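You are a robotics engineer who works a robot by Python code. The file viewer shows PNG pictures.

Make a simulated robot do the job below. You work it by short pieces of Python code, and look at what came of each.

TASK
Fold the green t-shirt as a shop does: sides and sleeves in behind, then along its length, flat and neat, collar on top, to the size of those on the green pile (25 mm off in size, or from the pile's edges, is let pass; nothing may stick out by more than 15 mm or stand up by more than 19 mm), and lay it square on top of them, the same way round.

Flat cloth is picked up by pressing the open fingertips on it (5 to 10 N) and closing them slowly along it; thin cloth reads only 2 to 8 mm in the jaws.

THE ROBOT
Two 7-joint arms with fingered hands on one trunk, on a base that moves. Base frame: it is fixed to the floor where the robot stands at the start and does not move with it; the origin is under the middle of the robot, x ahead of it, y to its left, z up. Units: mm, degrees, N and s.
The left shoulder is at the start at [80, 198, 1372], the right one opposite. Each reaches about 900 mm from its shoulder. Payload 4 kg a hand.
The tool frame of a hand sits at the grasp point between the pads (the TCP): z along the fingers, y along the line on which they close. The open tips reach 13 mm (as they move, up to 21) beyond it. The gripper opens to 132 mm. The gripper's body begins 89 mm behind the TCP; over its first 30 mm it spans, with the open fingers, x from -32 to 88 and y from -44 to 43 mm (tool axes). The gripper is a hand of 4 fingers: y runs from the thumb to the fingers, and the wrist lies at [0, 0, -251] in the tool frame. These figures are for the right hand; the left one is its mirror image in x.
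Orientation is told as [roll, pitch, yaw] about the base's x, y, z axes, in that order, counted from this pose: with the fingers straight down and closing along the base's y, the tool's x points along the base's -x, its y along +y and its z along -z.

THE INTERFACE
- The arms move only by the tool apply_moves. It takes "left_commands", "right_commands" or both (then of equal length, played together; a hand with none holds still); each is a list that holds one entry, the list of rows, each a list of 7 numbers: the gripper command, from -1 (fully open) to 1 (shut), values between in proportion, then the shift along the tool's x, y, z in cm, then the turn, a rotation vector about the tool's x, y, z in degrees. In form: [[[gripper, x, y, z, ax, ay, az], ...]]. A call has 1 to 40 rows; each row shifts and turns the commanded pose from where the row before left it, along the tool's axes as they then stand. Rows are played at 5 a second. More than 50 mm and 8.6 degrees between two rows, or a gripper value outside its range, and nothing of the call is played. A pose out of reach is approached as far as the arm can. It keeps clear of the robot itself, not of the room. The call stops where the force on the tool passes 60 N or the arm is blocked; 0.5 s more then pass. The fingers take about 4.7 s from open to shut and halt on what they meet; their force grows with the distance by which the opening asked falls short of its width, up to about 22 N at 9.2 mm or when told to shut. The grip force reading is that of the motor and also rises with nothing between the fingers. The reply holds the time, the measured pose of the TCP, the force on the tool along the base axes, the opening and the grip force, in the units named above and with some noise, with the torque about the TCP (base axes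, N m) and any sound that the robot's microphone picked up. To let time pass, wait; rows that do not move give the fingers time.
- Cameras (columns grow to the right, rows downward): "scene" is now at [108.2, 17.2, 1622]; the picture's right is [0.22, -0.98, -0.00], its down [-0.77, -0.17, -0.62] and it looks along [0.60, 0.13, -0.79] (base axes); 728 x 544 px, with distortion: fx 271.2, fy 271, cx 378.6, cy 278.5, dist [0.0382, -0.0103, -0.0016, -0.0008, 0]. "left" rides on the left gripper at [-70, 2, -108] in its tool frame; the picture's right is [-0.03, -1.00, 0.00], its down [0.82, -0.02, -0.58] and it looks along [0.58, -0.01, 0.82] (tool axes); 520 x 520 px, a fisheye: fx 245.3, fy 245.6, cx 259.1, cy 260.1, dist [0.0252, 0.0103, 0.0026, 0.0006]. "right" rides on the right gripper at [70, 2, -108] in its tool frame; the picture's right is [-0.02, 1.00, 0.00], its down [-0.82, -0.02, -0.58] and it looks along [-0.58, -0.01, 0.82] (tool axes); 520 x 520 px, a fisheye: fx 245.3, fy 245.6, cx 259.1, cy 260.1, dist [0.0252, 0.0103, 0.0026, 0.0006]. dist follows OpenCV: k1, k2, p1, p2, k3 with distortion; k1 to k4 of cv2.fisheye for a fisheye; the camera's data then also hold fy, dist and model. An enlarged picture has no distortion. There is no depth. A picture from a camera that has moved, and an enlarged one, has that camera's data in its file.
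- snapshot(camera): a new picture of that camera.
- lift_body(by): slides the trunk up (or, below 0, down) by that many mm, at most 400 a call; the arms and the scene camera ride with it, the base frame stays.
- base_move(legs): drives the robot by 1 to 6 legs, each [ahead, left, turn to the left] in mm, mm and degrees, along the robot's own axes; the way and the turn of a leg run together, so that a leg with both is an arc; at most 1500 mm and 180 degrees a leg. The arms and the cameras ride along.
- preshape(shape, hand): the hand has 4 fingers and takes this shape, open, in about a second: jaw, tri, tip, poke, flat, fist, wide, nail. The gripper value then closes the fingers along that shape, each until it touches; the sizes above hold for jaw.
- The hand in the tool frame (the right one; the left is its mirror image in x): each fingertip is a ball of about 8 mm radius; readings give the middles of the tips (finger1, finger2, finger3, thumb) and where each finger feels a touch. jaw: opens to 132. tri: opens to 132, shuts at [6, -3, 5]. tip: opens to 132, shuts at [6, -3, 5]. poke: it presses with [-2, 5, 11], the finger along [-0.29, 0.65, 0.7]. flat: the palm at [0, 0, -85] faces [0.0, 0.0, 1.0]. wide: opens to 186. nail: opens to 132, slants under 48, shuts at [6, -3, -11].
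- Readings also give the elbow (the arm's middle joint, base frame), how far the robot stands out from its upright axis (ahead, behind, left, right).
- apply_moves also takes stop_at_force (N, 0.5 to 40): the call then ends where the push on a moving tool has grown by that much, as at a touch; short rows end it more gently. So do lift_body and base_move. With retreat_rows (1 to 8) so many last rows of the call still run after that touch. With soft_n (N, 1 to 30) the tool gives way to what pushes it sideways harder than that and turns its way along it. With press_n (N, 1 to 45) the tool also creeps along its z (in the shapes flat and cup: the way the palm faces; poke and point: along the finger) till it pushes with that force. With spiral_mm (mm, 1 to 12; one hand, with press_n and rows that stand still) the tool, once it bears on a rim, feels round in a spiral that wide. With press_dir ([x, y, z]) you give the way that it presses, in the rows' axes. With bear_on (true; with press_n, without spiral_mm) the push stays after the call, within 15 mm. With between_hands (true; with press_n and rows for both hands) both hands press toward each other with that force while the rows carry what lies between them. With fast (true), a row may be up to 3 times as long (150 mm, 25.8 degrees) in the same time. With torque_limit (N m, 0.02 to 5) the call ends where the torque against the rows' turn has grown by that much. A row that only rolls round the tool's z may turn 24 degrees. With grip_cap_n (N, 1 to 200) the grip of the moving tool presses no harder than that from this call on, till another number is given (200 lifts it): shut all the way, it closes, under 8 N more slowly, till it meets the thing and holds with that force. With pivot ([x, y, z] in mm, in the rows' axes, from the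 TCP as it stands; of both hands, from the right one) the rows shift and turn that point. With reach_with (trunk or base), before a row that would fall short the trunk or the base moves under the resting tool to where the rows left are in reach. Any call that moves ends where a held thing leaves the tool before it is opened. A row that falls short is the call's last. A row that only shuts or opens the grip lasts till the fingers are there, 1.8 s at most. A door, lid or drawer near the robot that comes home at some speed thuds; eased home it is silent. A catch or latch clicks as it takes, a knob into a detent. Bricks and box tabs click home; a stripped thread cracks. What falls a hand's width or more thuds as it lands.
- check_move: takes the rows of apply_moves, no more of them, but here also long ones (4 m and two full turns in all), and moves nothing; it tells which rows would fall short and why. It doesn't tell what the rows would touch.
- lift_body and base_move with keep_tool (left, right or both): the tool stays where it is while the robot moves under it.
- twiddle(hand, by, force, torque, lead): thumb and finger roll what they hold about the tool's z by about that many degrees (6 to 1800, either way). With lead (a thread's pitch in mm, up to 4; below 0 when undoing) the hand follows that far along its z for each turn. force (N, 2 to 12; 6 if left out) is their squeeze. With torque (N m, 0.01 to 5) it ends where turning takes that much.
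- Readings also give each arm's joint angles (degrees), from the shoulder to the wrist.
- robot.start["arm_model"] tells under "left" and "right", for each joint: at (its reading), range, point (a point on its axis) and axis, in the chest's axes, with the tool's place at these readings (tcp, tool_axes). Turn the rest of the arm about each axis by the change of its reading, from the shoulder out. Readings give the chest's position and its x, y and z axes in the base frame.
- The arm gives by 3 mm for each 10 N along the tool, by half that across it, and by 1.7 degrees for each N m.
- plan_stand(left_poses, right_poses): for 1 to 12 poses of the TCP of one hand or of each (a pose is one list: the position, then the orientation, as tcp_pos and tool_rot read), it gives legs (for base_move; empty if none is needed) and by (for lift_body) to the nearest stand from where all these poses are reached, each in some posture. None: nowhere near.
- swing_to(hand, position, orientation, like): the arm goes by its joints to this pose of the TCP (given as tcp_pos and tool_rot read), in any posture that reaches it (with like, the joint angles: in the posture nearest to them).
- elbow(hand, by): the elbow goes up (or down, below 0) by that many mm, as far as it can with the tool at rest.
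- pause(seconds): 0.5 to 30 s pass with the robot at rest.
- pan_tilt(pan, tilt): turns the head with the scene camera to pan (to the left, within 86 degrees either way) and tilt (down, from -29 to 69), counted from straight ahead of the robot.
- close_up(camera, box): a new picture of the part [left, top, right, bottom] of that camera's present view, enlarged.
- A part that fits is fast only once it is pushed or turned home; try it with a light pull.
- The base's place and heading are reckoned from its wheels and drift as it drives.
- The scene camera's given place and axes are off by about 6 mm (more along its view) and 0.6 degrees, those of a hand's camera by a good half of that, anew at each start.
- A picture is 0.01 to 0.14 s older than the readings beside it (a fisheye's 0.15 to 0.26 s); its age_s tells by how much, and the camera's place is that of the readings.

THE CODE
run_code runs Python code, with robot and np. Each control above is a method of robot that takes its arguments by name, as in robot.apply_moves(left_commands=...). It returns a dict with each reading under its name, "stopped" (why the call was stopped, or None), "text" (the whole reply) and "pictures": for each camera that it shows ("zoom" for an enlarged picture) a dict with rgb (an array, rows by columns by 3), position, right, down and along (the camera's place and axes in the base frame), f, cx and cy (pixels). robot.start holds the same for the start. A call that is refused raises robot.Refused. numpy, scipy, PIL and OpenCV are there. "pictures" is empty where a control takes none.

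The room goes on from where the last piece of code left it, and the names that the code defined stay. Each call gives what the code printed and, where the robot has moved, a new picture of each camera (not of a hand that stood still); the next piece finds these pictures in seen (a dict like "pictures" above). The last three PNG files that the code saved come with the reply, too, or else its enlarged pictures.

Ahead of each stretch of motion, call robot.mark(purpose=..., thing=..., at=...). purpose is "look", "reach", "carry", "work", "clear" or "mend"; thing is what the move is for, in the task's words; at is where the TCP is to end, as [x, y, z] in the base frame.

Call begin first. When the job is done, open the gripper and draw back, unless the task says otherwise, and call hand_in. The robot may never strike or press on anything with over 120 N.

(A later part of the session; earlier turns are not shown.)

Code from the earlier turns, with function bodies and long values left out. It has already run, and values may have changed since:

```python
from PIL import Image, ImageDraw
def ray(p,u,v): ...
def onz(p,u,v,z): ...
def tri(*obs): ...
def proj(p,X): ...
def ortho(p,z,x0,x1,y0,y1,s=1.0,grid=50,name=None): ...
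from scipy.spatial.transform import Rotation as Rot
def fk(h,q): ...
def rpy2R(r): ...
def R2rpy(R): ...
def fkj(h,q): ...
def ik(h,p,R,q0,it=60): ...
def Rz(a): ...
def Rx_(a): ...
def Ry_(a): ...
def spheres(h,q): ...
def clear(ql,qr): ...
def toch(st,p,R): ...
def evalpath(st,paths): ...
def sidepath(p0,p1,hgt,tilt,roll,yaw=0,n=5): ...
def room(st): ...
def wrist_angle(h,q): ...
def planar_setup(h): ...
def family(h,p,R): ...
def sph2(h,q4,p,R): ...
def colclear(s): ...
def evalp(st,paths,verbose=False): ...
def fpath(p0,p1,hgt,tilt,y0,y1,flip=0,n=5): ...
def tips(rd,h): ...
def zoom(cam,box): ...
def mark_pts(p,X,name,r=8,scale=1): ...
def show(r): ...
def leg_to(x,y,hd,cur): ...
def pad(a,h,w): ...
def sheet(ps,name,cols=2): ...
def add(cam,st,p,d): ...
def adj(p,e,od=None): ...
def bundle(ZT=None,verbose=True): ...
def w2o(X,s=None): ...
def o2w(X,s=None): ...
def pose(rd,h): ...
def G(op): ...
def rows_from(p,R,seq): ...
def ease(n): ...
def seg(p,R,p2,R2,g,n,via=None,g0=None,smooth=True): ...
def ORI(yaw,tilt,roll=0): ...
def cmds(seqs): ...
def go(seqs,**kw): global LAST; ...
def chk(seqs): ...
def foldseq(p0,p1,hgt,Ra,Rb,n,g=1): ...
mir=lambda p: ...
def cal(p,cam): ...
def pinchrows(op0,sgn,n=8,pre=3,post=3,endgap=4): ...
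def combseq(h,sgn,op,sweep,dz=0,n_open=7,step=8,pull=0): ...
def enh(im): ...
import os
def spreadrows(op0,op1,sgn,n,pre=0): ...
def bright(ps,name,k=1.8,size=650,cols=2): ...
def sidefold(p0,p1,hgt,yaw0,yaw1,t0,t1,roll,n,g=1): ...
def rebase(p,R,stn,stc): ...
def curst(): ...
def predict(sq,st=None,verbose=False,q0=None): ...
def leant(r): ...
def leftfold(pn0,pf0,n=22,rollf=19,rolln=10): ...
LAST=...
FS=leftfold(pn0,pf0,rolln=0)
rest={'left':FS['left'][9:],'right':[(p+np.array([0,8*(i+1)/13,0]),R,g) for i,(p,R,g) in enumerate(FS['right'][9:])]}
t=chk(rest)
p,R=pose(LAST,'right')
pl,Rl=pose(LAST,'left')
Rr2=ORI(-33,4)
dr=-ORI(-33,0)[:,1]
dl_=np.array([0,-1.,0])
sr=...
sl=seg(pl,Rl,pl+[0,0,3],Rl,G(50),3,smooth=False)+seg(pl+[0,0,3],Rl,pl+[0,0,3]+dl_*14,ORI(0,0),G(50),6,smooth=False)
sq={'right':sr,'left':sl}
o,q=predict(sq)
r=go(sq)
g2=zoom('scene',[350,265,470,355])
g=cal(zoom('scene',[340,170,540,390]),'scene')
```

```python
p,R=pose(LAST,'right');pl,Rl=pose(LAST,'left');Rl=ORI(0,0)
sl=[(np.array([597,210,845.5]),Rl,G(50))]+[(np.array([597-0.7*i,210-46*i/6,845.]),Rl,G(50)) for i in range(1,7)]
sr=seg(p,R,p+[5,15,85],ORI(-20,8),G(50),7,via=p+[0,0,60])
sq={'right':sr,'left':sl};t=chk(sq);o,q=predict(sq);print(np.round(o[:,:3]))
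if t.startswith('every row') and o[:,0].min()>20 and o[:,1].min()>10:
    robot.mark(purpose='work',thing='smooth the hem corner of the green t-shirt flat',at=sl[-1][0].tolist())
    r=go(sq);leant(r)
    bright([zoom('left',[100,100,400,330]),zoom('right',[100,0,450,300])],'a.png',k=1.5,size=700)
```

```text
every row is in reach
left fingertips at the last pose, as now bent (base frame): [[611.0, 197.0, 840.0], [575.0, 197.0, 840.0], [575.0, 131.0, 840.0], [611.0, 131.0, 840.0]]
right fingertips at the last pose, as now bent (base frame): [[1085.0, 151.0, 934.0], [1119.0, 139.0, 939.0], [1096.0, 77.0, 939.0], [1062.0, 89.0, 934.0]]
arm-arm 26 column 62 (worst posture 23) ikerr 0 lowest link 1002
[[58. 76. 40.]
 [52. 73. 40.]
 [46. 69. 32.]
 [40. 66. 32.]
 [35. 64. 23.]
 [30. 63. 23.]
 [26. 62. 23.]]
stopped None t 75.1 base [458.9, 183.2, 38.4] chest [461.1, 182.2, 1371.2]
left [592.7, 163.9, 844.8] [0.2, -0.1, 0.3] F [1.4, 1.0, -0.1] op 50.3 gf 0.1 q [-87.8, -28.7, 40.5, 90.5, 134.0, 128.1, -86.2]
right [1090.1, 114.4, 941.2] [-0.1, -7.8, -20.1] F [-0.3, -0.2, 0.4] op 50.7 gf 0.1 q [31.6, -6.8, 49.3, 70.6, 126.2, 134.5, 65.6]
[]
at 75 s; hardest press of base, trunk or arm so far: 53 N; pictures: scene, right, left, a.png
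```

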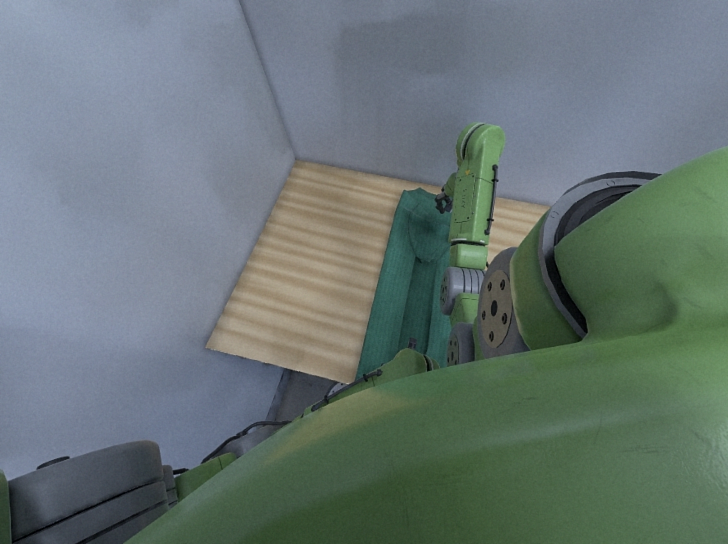

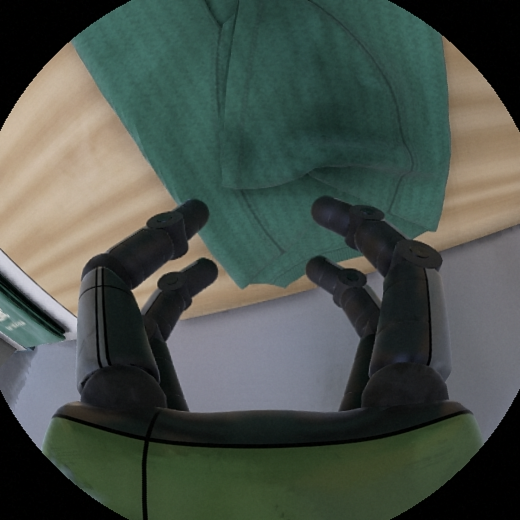

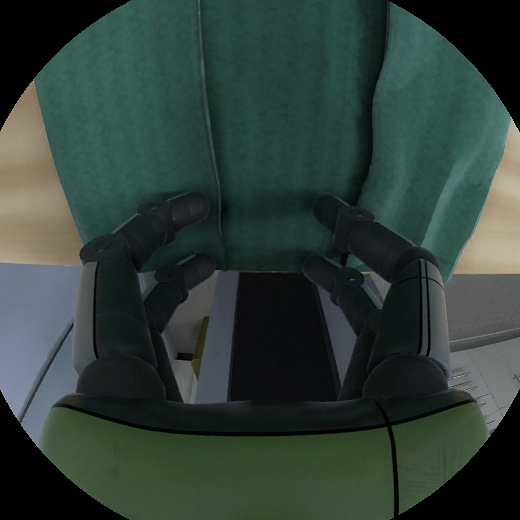

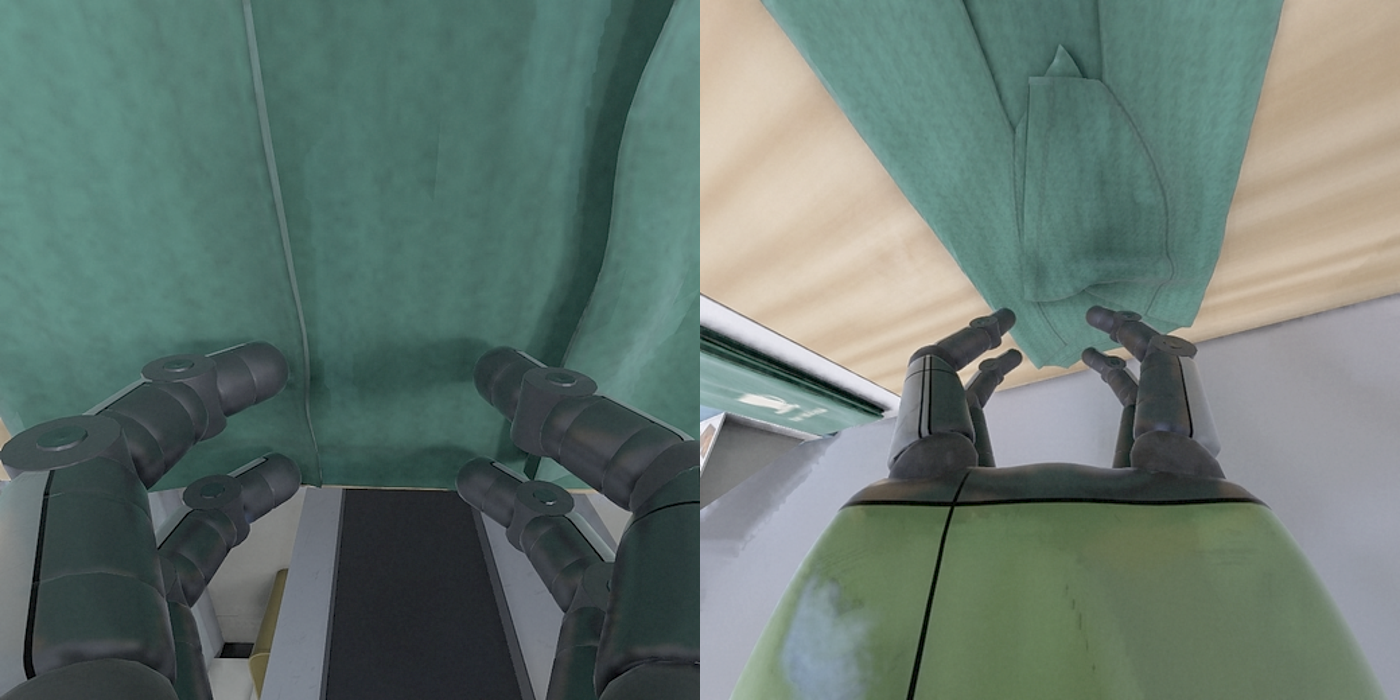

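```python
stc=curst();stn=(300,152,0.)
pL,RL=rebase([600,234,915],ORI(90,0),stn,stc);pR,RR=rebase([600,66,915],ORI(90,0),stn,stc)
print(pL,pR)
p,R=pose(LAST,'right');pl,Rl=pose(LAST,'left');u=np.array([0,0,28.])
sl=seg(pl,Rl,pl+u+[0,8,0],Rl,G(50),2,smooth=False)+seg(pl+u+[0,8,0],Rl,pL,RL,G(34),22,via=[600,360,915],g0=G(50))
sr=seg(p,R,pR,RR,G(34),24,via=[1000,390,940],g0=G(50))
sq={'right':sr,'left':sl};t=chk(sq);o,q=predict(sq,verbose=True)
print(max(np.linalg.norm(x[4:]) for h in sq for x in cmds(sq)[h+'_commands'][0]))
for hd in(38.4,25,10,0):
    k=1-hd/38.4;print(hd,room((461+(300-461)*k,182-30*k,hd)))
```

```text
[645.06895245 432.95770084 915.        ] [749.52939488 301.38256654 915.        ]
every row is in reach
left fingertips at the last pose, as now bent (base frame): [[609.0, 427.0, 909.0], [631.0, 399.0, 909.0], [683.0, 440.0, 909.0], [660.0, 468.0, 909.0]]
right fingertips at the last pose, as now bent (base frame): [[735.0, 266.0, 908.0], [712.0, 294.0, 908.0], [764.0, 335.0, 908.0], [786.0, 307.0, 908.0]]
0 [  20.   61.   23.    0. 1009.] [-87. -30.  43.  92. 132. 131. -89.] [ 30.  -7.  50.  71. 126. 135.  64.]
1 [  14.   59.   23.    0. 1014.] [-87. -32.  46.  93. 130. 135. -92.] [ 29.  -8.  50.  71. 126. 135.  62.]
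2 [  18.   56.   14.    0. 1015.] [-86. -33.  46.  94. 129. 135. -90.] [ 27.  -9.  51.  71. 126. 135.  60.]
3 [  23.   53.   14.    0. 1016.] [-84. -35.  46.  95. 129. 136. -89.] [ 24. -10.  52.  71. 126. 135.  57.]
4 [  31.   49.   15.    0. 1016.] [-82. -36.  46.  97. 129. 136. -87.] [ 22. -11.  53.  71. 126. 135.  54.]
5 [  41.   46.    7.    0. 1018.] [-80. -38.  46.  99. 128. 137. -85.] [ 19. -13.  54.  72. 126. 135.  50.]
6 [  53.   43.    8.    0. 1019.] [-77. -39.  46. 101. 128. 138. -82.] [ 16. -14.  55.  72. 126. 135.  46.]
7 [  63.   40.    3.    0. 1020.] [-74. -41.  46. 103. 127. 138. -80.] [ 13. -15.  56.  72. 127. 135.  41.]
8 [  75.   36.    5.    0. 1022.] [-70. -42.  46. 105. 127. 139. -77.] [ 10. -17.  57.  72. 127. 135.  36.]
9 [  87.   33.    2.    0. 1023.] [-66. -44.  46. 107. 126. 140. -74.] [  8. -19.  59.  72. 127. 136.  31.]
10 [  96.   29.    5.    0. 1024.] [-62. -44.  46. 108. 126. 140. -72.] [  5. -21.  60.  72. 127. 136.  26.]
11 [ 107.   26.    5.    0. 1025.] [-58. -45.  46. 109. 125. 141. -69.] [  2. -23.  61.  73. 127. 136.  21.]
12 [ 119.   24.    6.    0. 1025.] [-53. -45.  45. 110. 124. 142. -66.] [ -1. -26.  63.  73. 128. 136.  15.]
13 [ 121.   22.    9.    0. 1025.] [-49. -45.  45. 110. 124. 143. -64.] [ -3. -28.  64.  74. 128. 136.  10.]
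14 [ 125.   22.   14.    0. 1025.] [-45. -45.  45. 110. 123. 144. -61.] [ -6. -31.  66.  75. 128. 136.   5.]
15 [ 123.   23.   19.    0. 1024.] [-42. -44.  45. 110. 122. 145. -58.] [ -9. -34.  67.  76. 129. 136.  -0.]
16 [ 118.   25.   26.    0. 1023.] [-39. -43.  45. 110. 121. 146. -55.] [-11. -38.  68.  78. 129. 135.  -5.]
17 [ 111.   30.   32.    0. 1021.] [-36. -42.  45. 110. 120. 147. -51.] [-14. -41.  69.  80. 129. 135.  -9.]
18 [ 101.   35.   35.    0. 1020.] [-34. -41.  45. 109. 119. 148. -48.] [-16. -44.  70.  81. 130. 135. -12.]
19 [  88.   40.   39.    0. 1018.] [-32. -40.  45. 109. 119. 149. -45.] [-19. -47.  71.  83. 130. 134. -15.]
20 [  78.   43.   44.    0. 1017.] [-30. -39.  44. 108. 118. 150. -42.] [-21. -49.  71.  85. 130. 134. -18.]
21 [  71.   47.   48.    0. 1016.] [-29. -38.  44. 108. 117. 151. -40.] [-23. -52.  71.  86. 131. 133. -20.]
22 [  67.   51.   50.    0. 1015.] [-28. -37.  44. 107. 117. 151. -37.] [-25. -54.  71.  88. 131. 133. -21.]
23 [  64.   52.   52.    0. 1014.] [-28. -36.  43. 107. 117. 152. -36.] [-27. -55.  71.  89. 131. 132. -22.]
arm-arm 14 column 22 (worst posture 2) ikerr 0 lowest link 1009
8.191547976565083
38.4 (np.float64(51.08742696816347), np.float64(166.61459426928155))
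25 (np.float64(140.5989791600233), np.float64(192.79293993210354))
10 (np.float64(241.5235039769076), np.float64(229.0866318034664))
0 (np.float64(308.0), np.float64(208.8470965295043))
at 75 s; hardest press of base, trunk or arm so far: 53 N; pictures: scene
```

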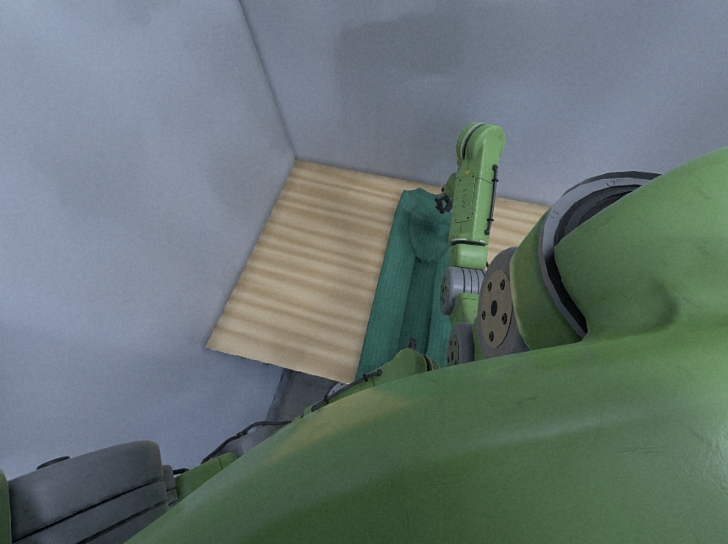

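```python
a1=pl+[0,7,14];a2=pl+[0,24,28]
sl=[(a1,Rl,G(50)),(a2,Rl,G(50))]+seg(a2,Rl,pL,RL,G(34),22,via=[590,380,915],g0=G(50),smooth=False)
sr=[(p+[6,0,2],R,G(50)),(p+[10,3,4],R,G(50))]+seg(p+[10,3,4],R,pR,RR,G(34),22,via=[1010,390,940],g0=G(50))
sq={'right':sr,'left':sl};o,q=predict(sq);print(np.round(o[:6,0]),max(np.linalg.norm(x[4:]) for h in sq for x in cmds(sq)[h+'_commands'][0]))
if max(np.linalg.norm(x[4:]) for h in sq for x in cmds(sq)[h+'_commands'][0])>8.5:
    sr=sr[:2]+seg(p+[10,3,4],R,pR,RR,G(34),24,via=[1010,390,940],g0=G(50));sl=sl[:2]+seg(a2,Rl,pL,RL,G(34),24,via=[590,380,915],g0=G(50),smooth=False)
    sq={'right':sr,'left':sl};o,q=predict(sq)
t=chk(sq)
if t.startswith('every row') and o[:,0].min()>20 and o[:,1].min()>10:
    robot.mark(purpose='reach',thing='hem of the green t-shirt',at=[600,66,915])
    r=go(sq);leant(r)
    if r['stopped'] is None:
        lg=leg_to(stn[0]-2,stn[1]+2,0,r['robot x, y, heading']);print(lg)
        LAST=r=robot.base_move(legs=[lg]);show(r);leant(r)
        LAST=r=robot.pan_tilt(pan=0,tilt=58);show(r)
```

```text
arm-arm 22 column 22 (worst posture 4) ikerr 0 lowest link 1009
[22. 27. 39. 51. 65. 77.] 8.933335862608164
arm-arm 22 column 22 (worst posture 4) ikerr 0 lowest link 1009
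every row is in reach
left fingertips at the last pose, as now bent (base frame): [[609.0, 427.0, 909.0], [631.0, 399.0, 909.0], [683.0, 440.0, 909.0], [660.0, 468.0, 909.0]]
right fingertips at the last pose, as now bent (base frame): [[735.0, 266.0, 908.0], [712.0, 294.0, 908.0], [764.0, 335.0, 908.0], [787.0, 307.0, 908.0]]
stopped None t 80.8 base [458.9, 183.2, 38.4] chest [459.8, 182.7, 1376.1]
left [645.5, 433.2, 913.8] [0.0, 0.4, 128.5] F [-0.4, 0.7, -1.2] op 34.0 gf 0.0 q [-27.5, -34.5, 39.8, 108.8, 117.8, 150.9, -34.9]
right [749.4, 300.5, 913.5] [-0.5, 0.2, 128.7] F [-0.5, 0.3, -2.5] op 34.4 gf 0.0 q [-26.9, -54.8, 69.3, 89.6, 132.2, 130.5, -20.8]
[]
[-164.6167281436298, 25.81937504007963, -38.4]
stopped None t 82.8 base [290.7, 152.2, -0.7] chest [292.4, 152.8, 1376.1]
left [595.3, 230.2, 914.6] [-0.2, 0.3, 89.4] F [0.7, 0.4, 1.0] op 34.0 gf 0.0 q [-27.6, -34.5, 39.8, 108.8, 117.7, 150.9, -34.9]
right [592.7, 61.9, 914.6] [-0.4, 0.2, 89.6] F [0.9, 1.1, -1.3] op 34.0 gf 0.0 q [-26.8, -54.7, 69.5, 89.3, 132.2, 130.9, -21.0]
[]
stopped None t 84.1 base [291.1, 152.2, -0.7] chest [295.8, 152.2, 1376.1]
left [597.7, 229.7, 914.0] [0.0, 0.4, 89.4] F [0.2, -1.1, 0.6] op 34.0 gf 0.1 q [-27.5, -34.5, 39.8, 108.8, 117.8, 150.9, -34.9]
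right [595.1, 61.4, 913.9] [-0.2, 0.2, 89.6] F [0.6, 1.8, -0.8] op 34.0 gf 0.0 q [-26.8, -54.7, 69.5, 89.2, 132.1, 130.9, -21.1]
at 84 s; hardest press of base, trunk or arm so far: 53 N; pictures: scene, right, left
```

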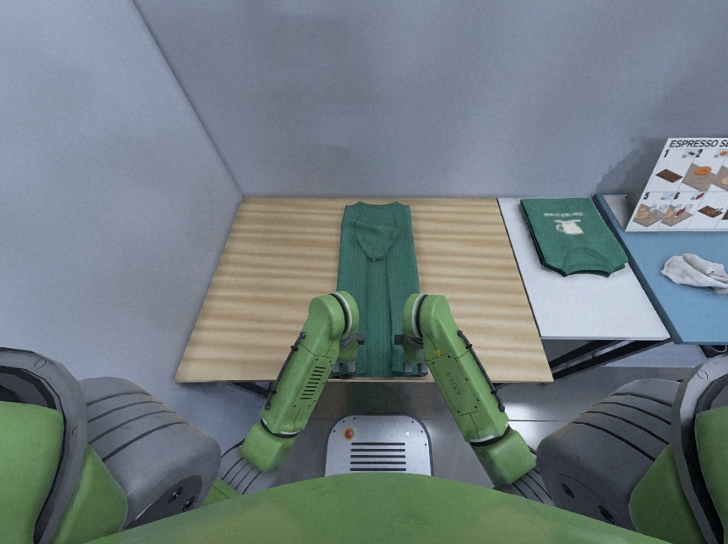

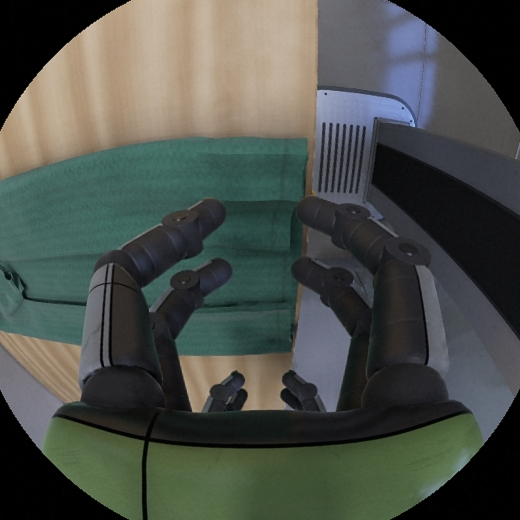

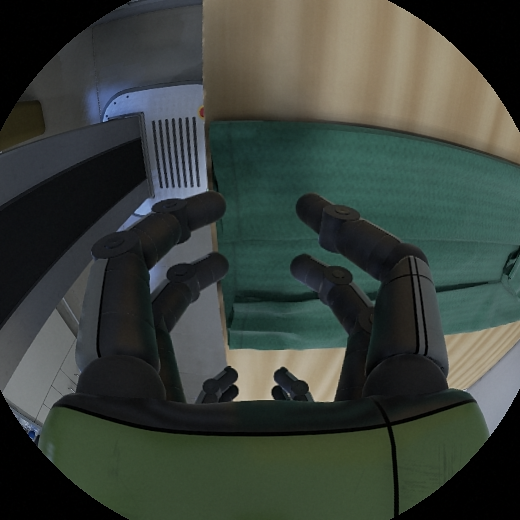

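```python
S14=dict(seen)
a=zoom('scene',[310,190,450,295]);b=zoom('scene',[500,185,640,290]);c=zoom('scene',[300,280,460,400]);P14=[a,b,c]
sheet([a,b,c],'a.png')
A=ortho(cal(a,'scene'),828,780,1300,-30,330,s=2,grid=50,name='o1.png');B=ortho(cal(b,'scene'),853,780,1300,-740,-380,s=2,grid=50,name='o2.png')
Image.fromarray(np.hstack([np.array(Image.open('o1.png')),np.array(Image.open('o2.png'))])).save('b.png')
ortho(cal(S14['left'],'left'),827,520,760,-40,340,s=2,grid=50,name='o1.png');ortho(cal(S14['right'],'right'),827,520,760,-40,340,s=2,grid=50,name='o2.png')
Image.fromarray(np.hstack([np.array(Image.open('o1.png')),np.array(Image.open('o2.png'))])).save('c.png');os.remove('o1.png');os.remove('o2.png')
```

```text
a.png tile 728 543
at 84 s; hardest press of base, trunk or arm so far: 53 N; pictures: a.png, b.png, c.png
```

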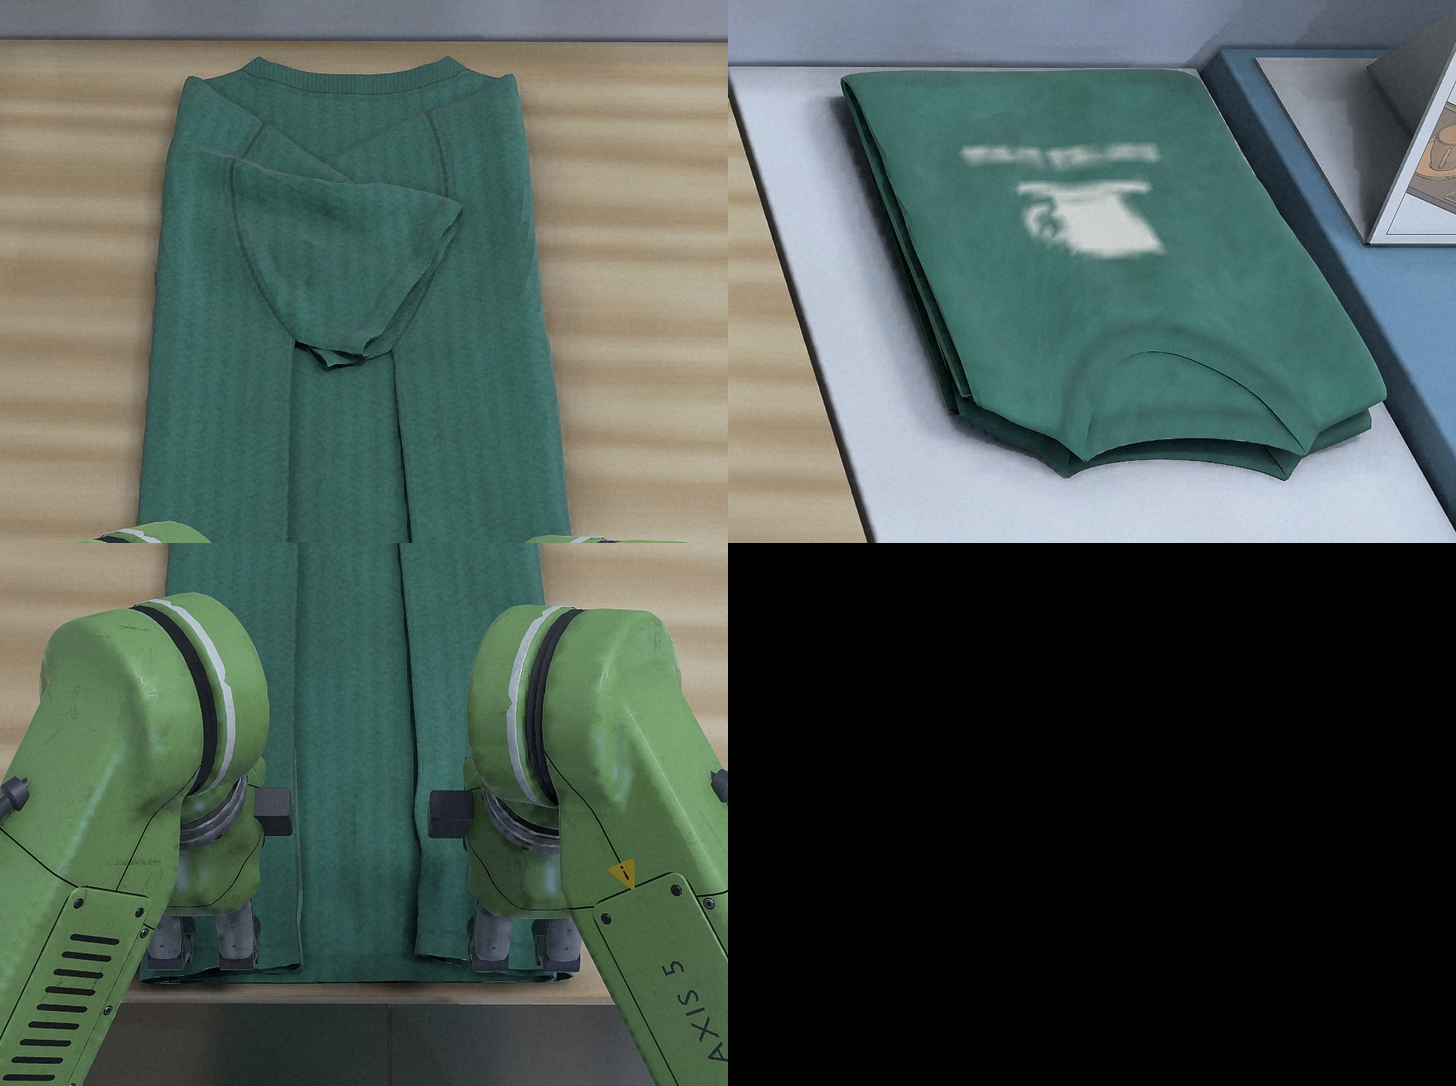

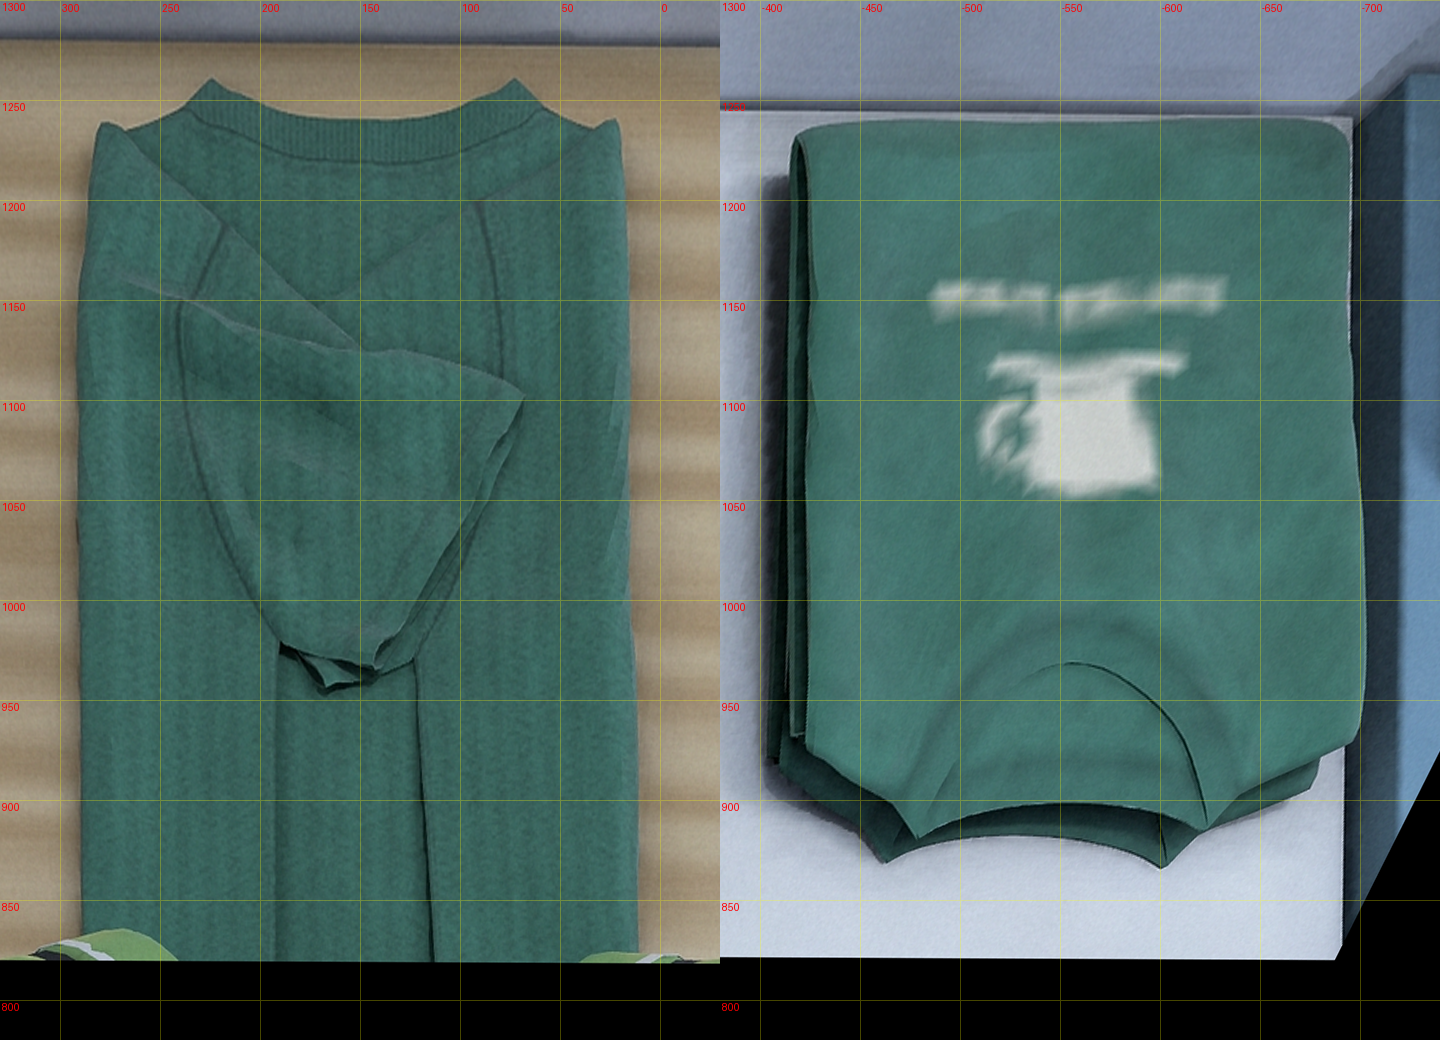

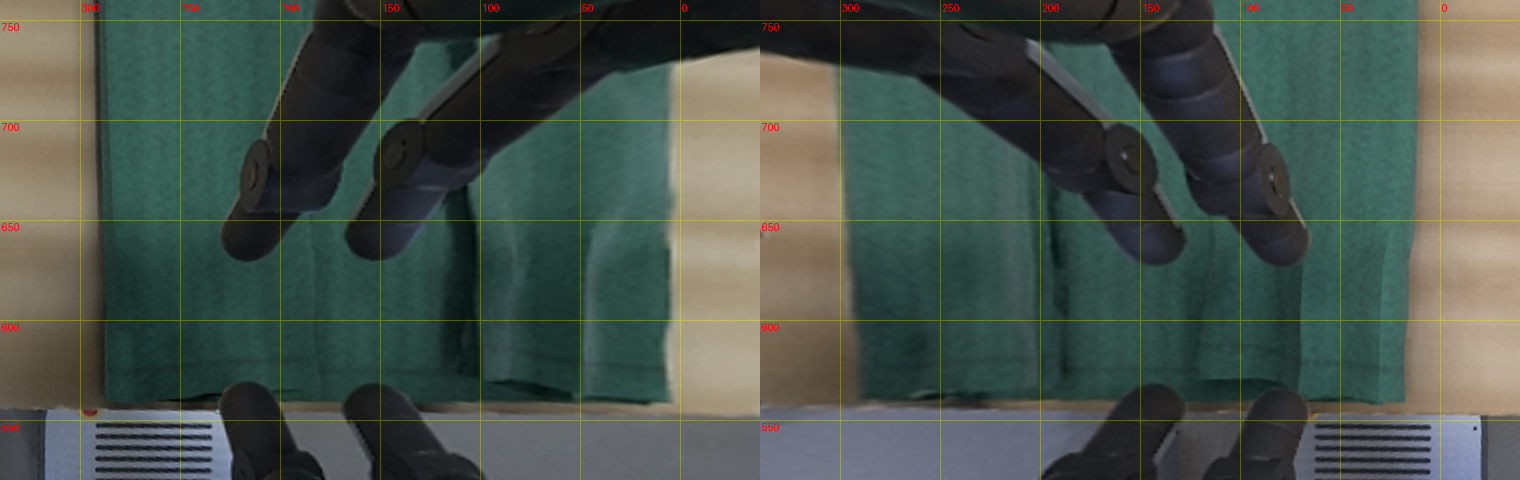

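```python
RH=ORI(90,0);YL,YR=234.,66.
def two(f):return {'left':f(YL),'right':f(YR)}
down={h:seg(*pose(LAST,h),np.array([595,y,843.]),RH,G(34),5) for h,y in(('left',YL),('right',YR))}
def leg1(y,x0=595,z0=836):
    a=np.array([x0,y,z0]);b=np.array([522,y,850.]);c=np.array([700,y,1058.])
    return seg(a,RH,b,RH,1,6,via=[x0-15,y,850])+seg(b,RH,c,RH,1,12,via=[560,y,960])
L1=two(leg1);sq={h:down[h]+L1[h] for h in down}
chk(sq);o,q=predict(sq);print(np.round(o[:,:3].T))
st=curst();st2=(st[0]+222,st[1],st[2],st[3])
for tl in(0,-10,-15):
    L2=two(lambda y:seg(np.array([922,y,1058.]),RH,np.array([1092,y,862.]),Ry_(-tl)@RH,1,12)+seg(np.array([1092,y,862.]),Ry_(-tl)@RH,np.array([1150,y,850.]),RH,1,4))
    o2,q2=predict(L2,st=st2,q0=q);print(tl,np.round(o2[:,3]),np.round(q2['left']),np.round(q2['right']))
```

```text
left hand would fall short: row 22, 23 (row 22: joint 3, 6 at its end (1 is at the shoulder); short by 18.0 mm and 0.0 degrees; the last pose is in reach with the trunk moved by 50.0 mm; with reach_with the robot looks for a place from which the rows are in reach)
right hand would fall short: row 22, 23 (row 22: joint 3, 6 at its end (1 is at the shoulder); short by 17.0 mm and 0.0 degrees; the last pose is in reach with the trunk moved by 50.0 mm; with reach_with the robot looks for a place from which the rows are in reach)
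left fingertips at the last pose, as now bent (base frame): [[675.0, 252.0, 1053.0], [675.0, 216.0, 1053.0], [725.0, 216.0, 1053.0], [725.0, 252.0, 1053.0]]
right fingertips at the last pose, as now bent (base frame): [[675.0, 47.0, 1053.0], [675.0, 83.0, 1053.0], [725.0, 83.0, 1053.0], [725.0, 47.0, 1053.0]]
arm-arm 64 column 39 (worst posture 45) ikerr 10 lowest link 994
[[6.5e+01 6.4e+01 6.4e+01 6.4e+01 6.4e+01 6.4e+01 6.4e+01 6.5e+01 6.4e+01
  6.4e+01 6.5e+01 6.4e+01 6.4e+01 6.4e+01 6.4e+01 6.4e+01 6.4e+01 6.4e+01
  6.4e+01 6.4e+01 6.4e+01 6.5e+01 6.5e+01]
 [5.2e+01 5.3e+01 5.3e+01 5.3e+01 5.3e+01 5.3e+01 5.5e+01 5.7e+01 6.2e+01
  6.8e+01 7.2e+01 7.2e+01 7.0e+01 6.6e+01 6.1e+01 5.8e+01 5.5e+01 5.1e+01
  4.8e+01 4.6e+01 4.4e+01 4.1e+01 3.9e+01]
 [5.2e+01 5.3e+01 5.3e+01 5.3e+01 5.3e+01 5.3e+01 5.5e+01 5.7e+01 6.2e+01
  7.0e+01 7.7e+01 7.5e+01 7.2e+01 6.8e+01 6.2e+01 5.8e+01 5.5e+01 5.1e+01
  4.8e+01 4.5e+01 1.0e+09 1.0e+09 1.0e+09]]
arm-arm 64 column 38 (worst posture 38) ikerr 3 lowest link 1047
0 [3. 0. 0. 0. 0. 0. 0. 0. 0. 0. 0. 0. 0. 0. 0. 0.] [-11.  41.  10.  32. 149. 100. -19.] [-12.  43.   9.  31. 150.  99. -19.]
arm-arm 64 column 38 (worst posture 40) ikerr 4 lowest link 1054
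-10 [4. 0. 0. 0. 0. 0. 0. 0. 0. 0. 0. 0. 0. 0. 0. 0.] [-11.  42.   9.  34. 149. 101. -19.] [-12.  43.   7.  32. 149. 100. -19.]
arm-arm 64 column 38 (worst posture 40) ikerr 5 lowest link 1054
-15 [5. 0. 0. 0. 0. 0. 0. 0. 0. 0. 0. 0. 0. 0. 0. 0.] [-11.  42.   7.  35. 149. 101. -20.] [-12.  44.   5.  34. 149. 100. -19.]
at 84 s; hardest press of base, trunk or arm so far: 53 N; pictures: scene
```

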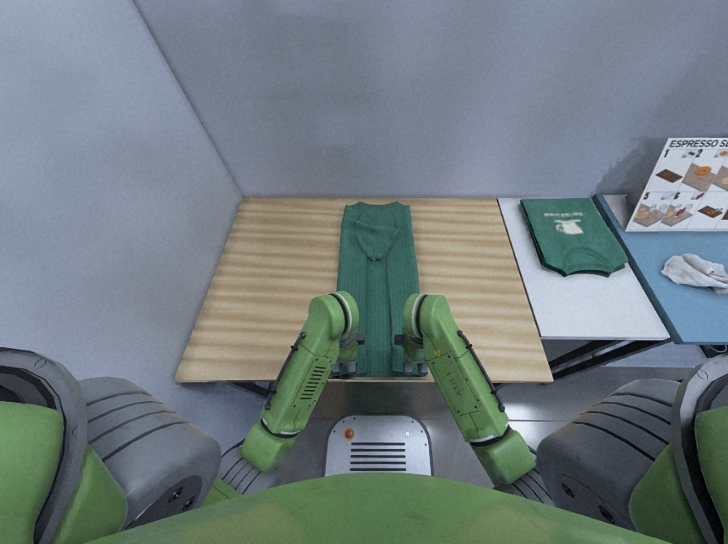

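```python
def TH(t):return Ry_(-t)@RH
def leg1(y,x0=595,z0=836):
    a=np.array([x0,y,z0]);b=np.array([522,y,850.]);c=np.array([700,y,1056.])
    return seg(a,RH,b,RH,1,6,via=[x0-15,y,850])+seg(b,RH,c,TH(14),1,12,via=[575,y,950])
L1=two(leg1);sq={h:down[h]+L1[h] for h in down}
t=chk(sq);o,q=predict(sq)
if t.startswith('every row'):
    robot.mark(purpose='reach',thing='hem of the green t-shirt',at=[595,YR,843])
    r=go(down,stop_at_force=10);leant(r)
    a=zoom('left',[170,130,350,310]);b=zoom('right',[170,130,350,310])
    for h,p,n in(('left',a,'a.png'),('right',b,'b.png')):
        T=tips(LAST,h);T[:,2]=826;mark_pts(cal(p,h),T,n,r=3,scale=1.2)
```

```text
every row is in reach
left fingertips at the last pose, as now bent (base frame): [[677.0, 252.0, 1045.0], [677.0, 216.0, 1045.0], [725.0, 216.0, 1057.0], [725.0, 252.0, 1057.0]]
right fingertips at the last pose, as now bent (base frame): [[676.0, 47.0, 1045.0], [676.0, 83.0, 1045.0], [725.0, 83.0, 1057.0], [725.0, 47.0, 1057.0]]
arm-arm 64 column 46 (worst posture 47) ikerr 0 lowest link 994
stopped None t 87.8 base [291.1, 152.2, -0.7] chest [296.1, 152.2, 1376.1]
left [594.9, 234.1, 843.0] [0.1, -0.2, 89.9] F [0.3, -0.9, 1.3] op 34.0 gf 0.1 q [-27.4, -28.5, 23.5, 108.6, 132.5, 130.5, -19.4]
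right [595.0, 66.0, 842.9] [-0.1, 0.2, 90.1] F [-1.2, 1.1, -1.6] op 34.0 gf 0.1 q [-27.7, -47.0, 56.7, 85.6, 140.5, 117.1, -12.3]
[]
at 88 s; hardest press of base, trunk or arm so far: 53 N; pictures: scene, right, left, a.png, b.png
```

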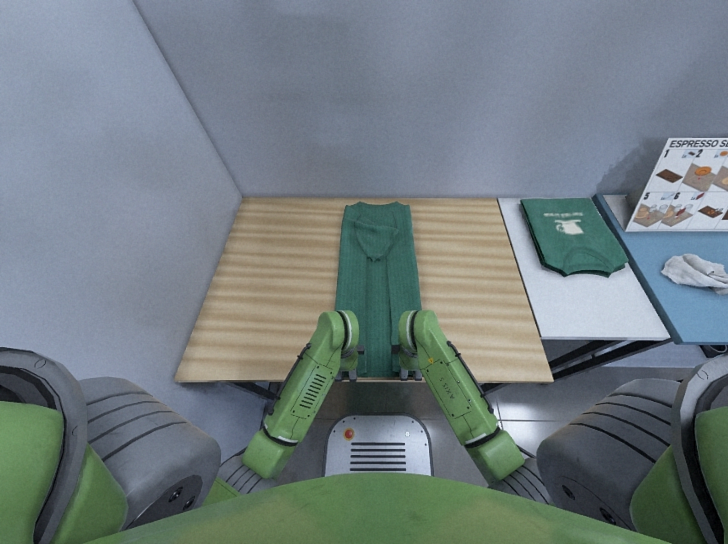

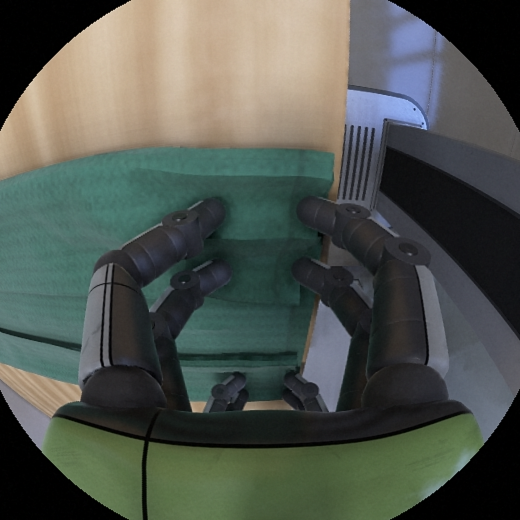

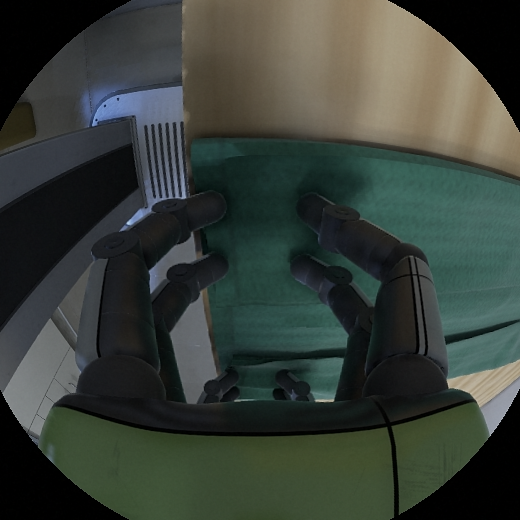

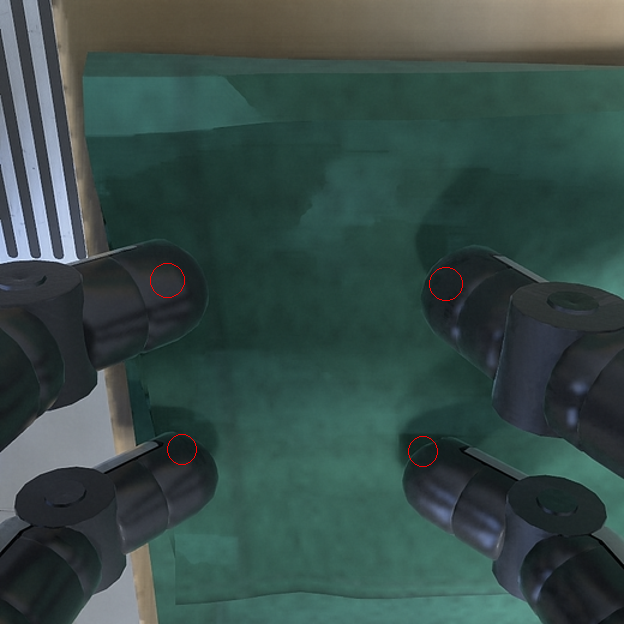

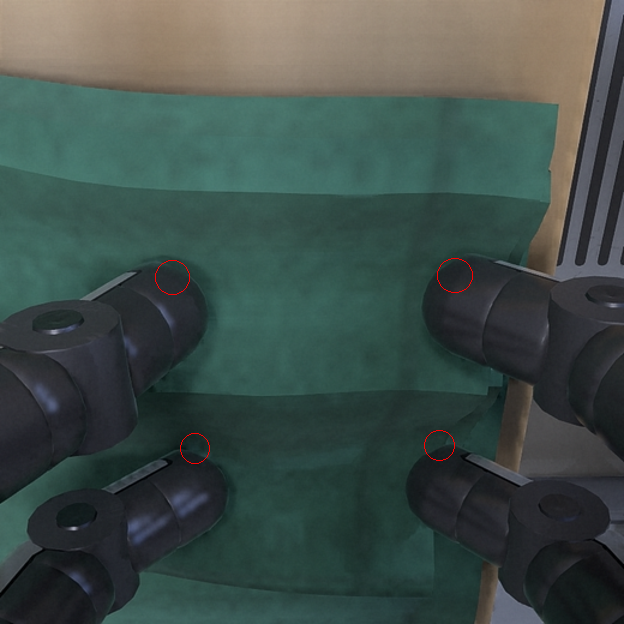

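```python
robot.mark(purpose='work',thing='pinch up the hem of the green t-shirt',at=[595,YR,834])
LAST=r=robot.apply_moves(left_commands=[pinchrows(34,0,n=8,pre=9)],right_commands=[pinchrows(34,0,n=8,pre=9)],press_n=7);show(r);print(r['left_fingertips'],r['right_fingertips'])
bright([zoom('left',[170,110,350,330]),zoom('right',[170,110,350,330])],'a.png',k=1.5,size=700)
```

```text
stopped None t 94.0 base [291.1, 152.2, -0.7] chest [295.4, 152.0, 1376.1]
left [595.4, 233.6, 836.6] [-0.1, -0.1, 89.9] F [1.9, 0.3, 7.3] op 10.4 gf 21.9 q [-27.3, -28.0, 22.4, 108.1, 133.9, 128.4, -18.1]
right [595.6, 65.8, 835.6] [-0.3, 0.2, 90.2] F [0.4, 0.6, 7.2] op 10.4 gf 21.9 q [-27.7, -46.2, 55.4, 85.2, 141.4, 115.4, -11.5]
[[-17.7, 6.6, 1.7], [18.2, 8.3, 3.0], [17.6, -7.7, 3.3], [-18.1, -10.2, 3.2]] [[17.9, 7.0, 2.2], [-18.5, 7.8, 2.3], [-17.9, -8.5, 3.6], [18.5, -8.6, 2.9]]
at 94 s; hardest press of base, trunk or arm so far: 53 N; pictures: scene, right, left, a.png
```

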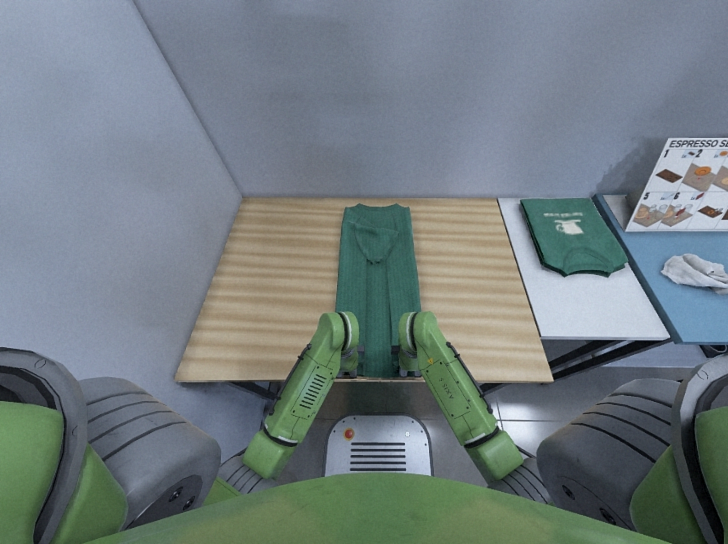

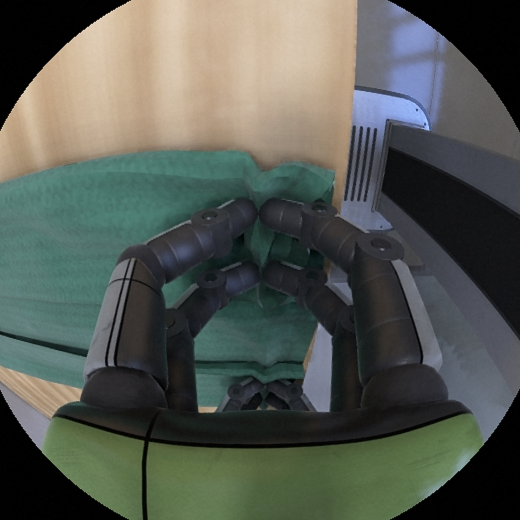

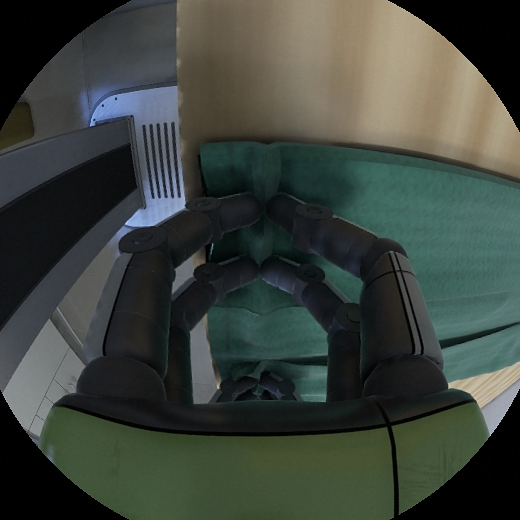

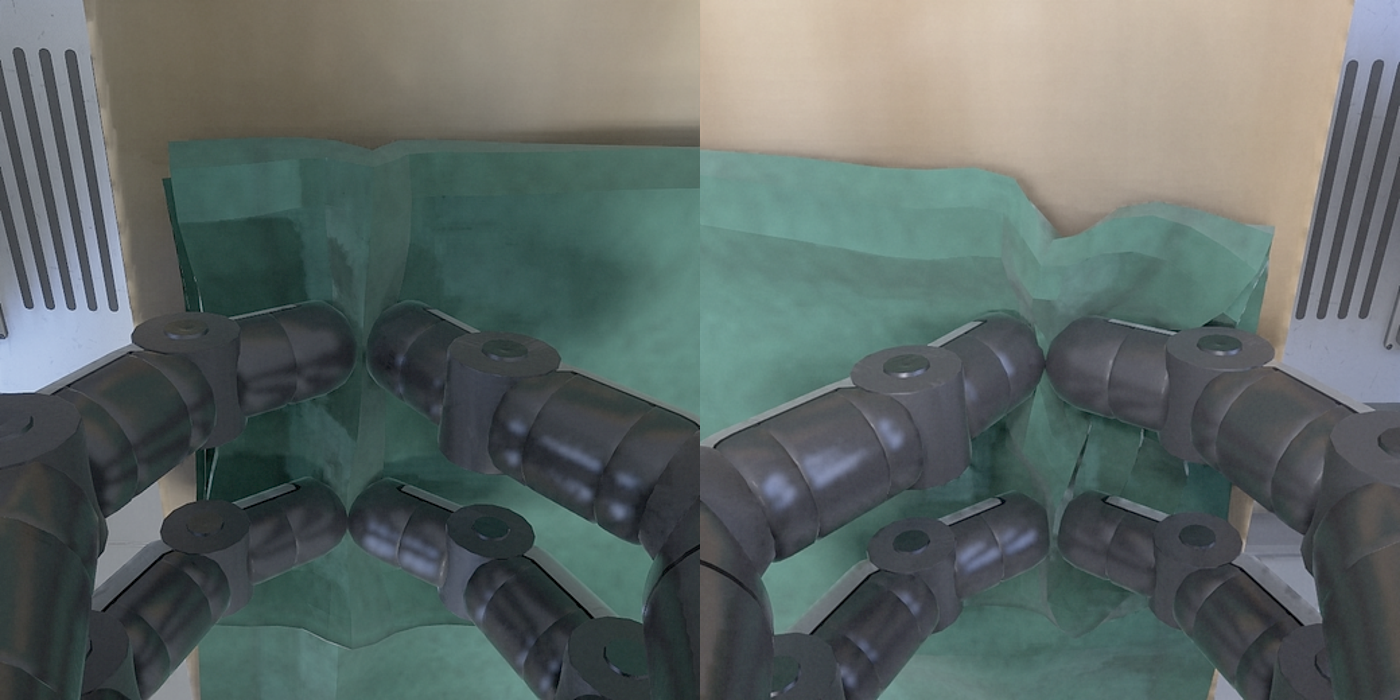

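```python
robot.mark(purpose='work',thing='fold the green t-shirt along its length, hem up to the shoulders',at=[580,YR,862])
sq={h:seg(pose(LAST,h)[0],RH,np.array([582,y,862.]),RH,1,4,via=[594,y,856]) for h,y in(('left',YL),('right',YR))}
r=go(sq);print(r['left_fingertips'],r['right_fingertips'])
bright([zoom('left',[150,100,370,400]),zoom('right',[150,100,370,400])],'a.png',k=1.5,size=700)
Image.fromarray(zoom('scene',[320,320,440,410])['rgb']).resize((1456,1088),Image.BICUBIC).save('b.png')
```

```text
stopped None t 95.2 base [291.1, 152.2, -0.7] chest [295.8, 152.2, 1376.1]
left [581.4, 234.5, 859.9] [0.0, -0.2, 89.9] F [1.7, -0.3, -1.3] op 10.4 gf 21.7 q [-28.9, -31.7, 25.9, 111.7, 129.8, 134.5, -20.6]
right [581.6, 65.6, 859.6] [0.1, -0.4, 89.7] F [0.7, 1.2, 3.8] op 10.4 gf 21.8 q [-28.5, -50.7, 58.5, 89.5, 139.5, 120.0, -12.7]
[[-17.7, 7.5, 2.9], [18.2, 8.3, 3.0], [17.6, -7.7, 3.3], [-18.1, -10.2, 3.2]] [[17.9, 7.0, 2.2], [-18.5, 7.8, 2.3], [-17.9, -8.5, 3.6], [18.5, -8.6, 2.9]]
at 95 s; hardest press of base, trunk or arm so far: 53 N; pictures: scene, right, left, a.png, b.png
```

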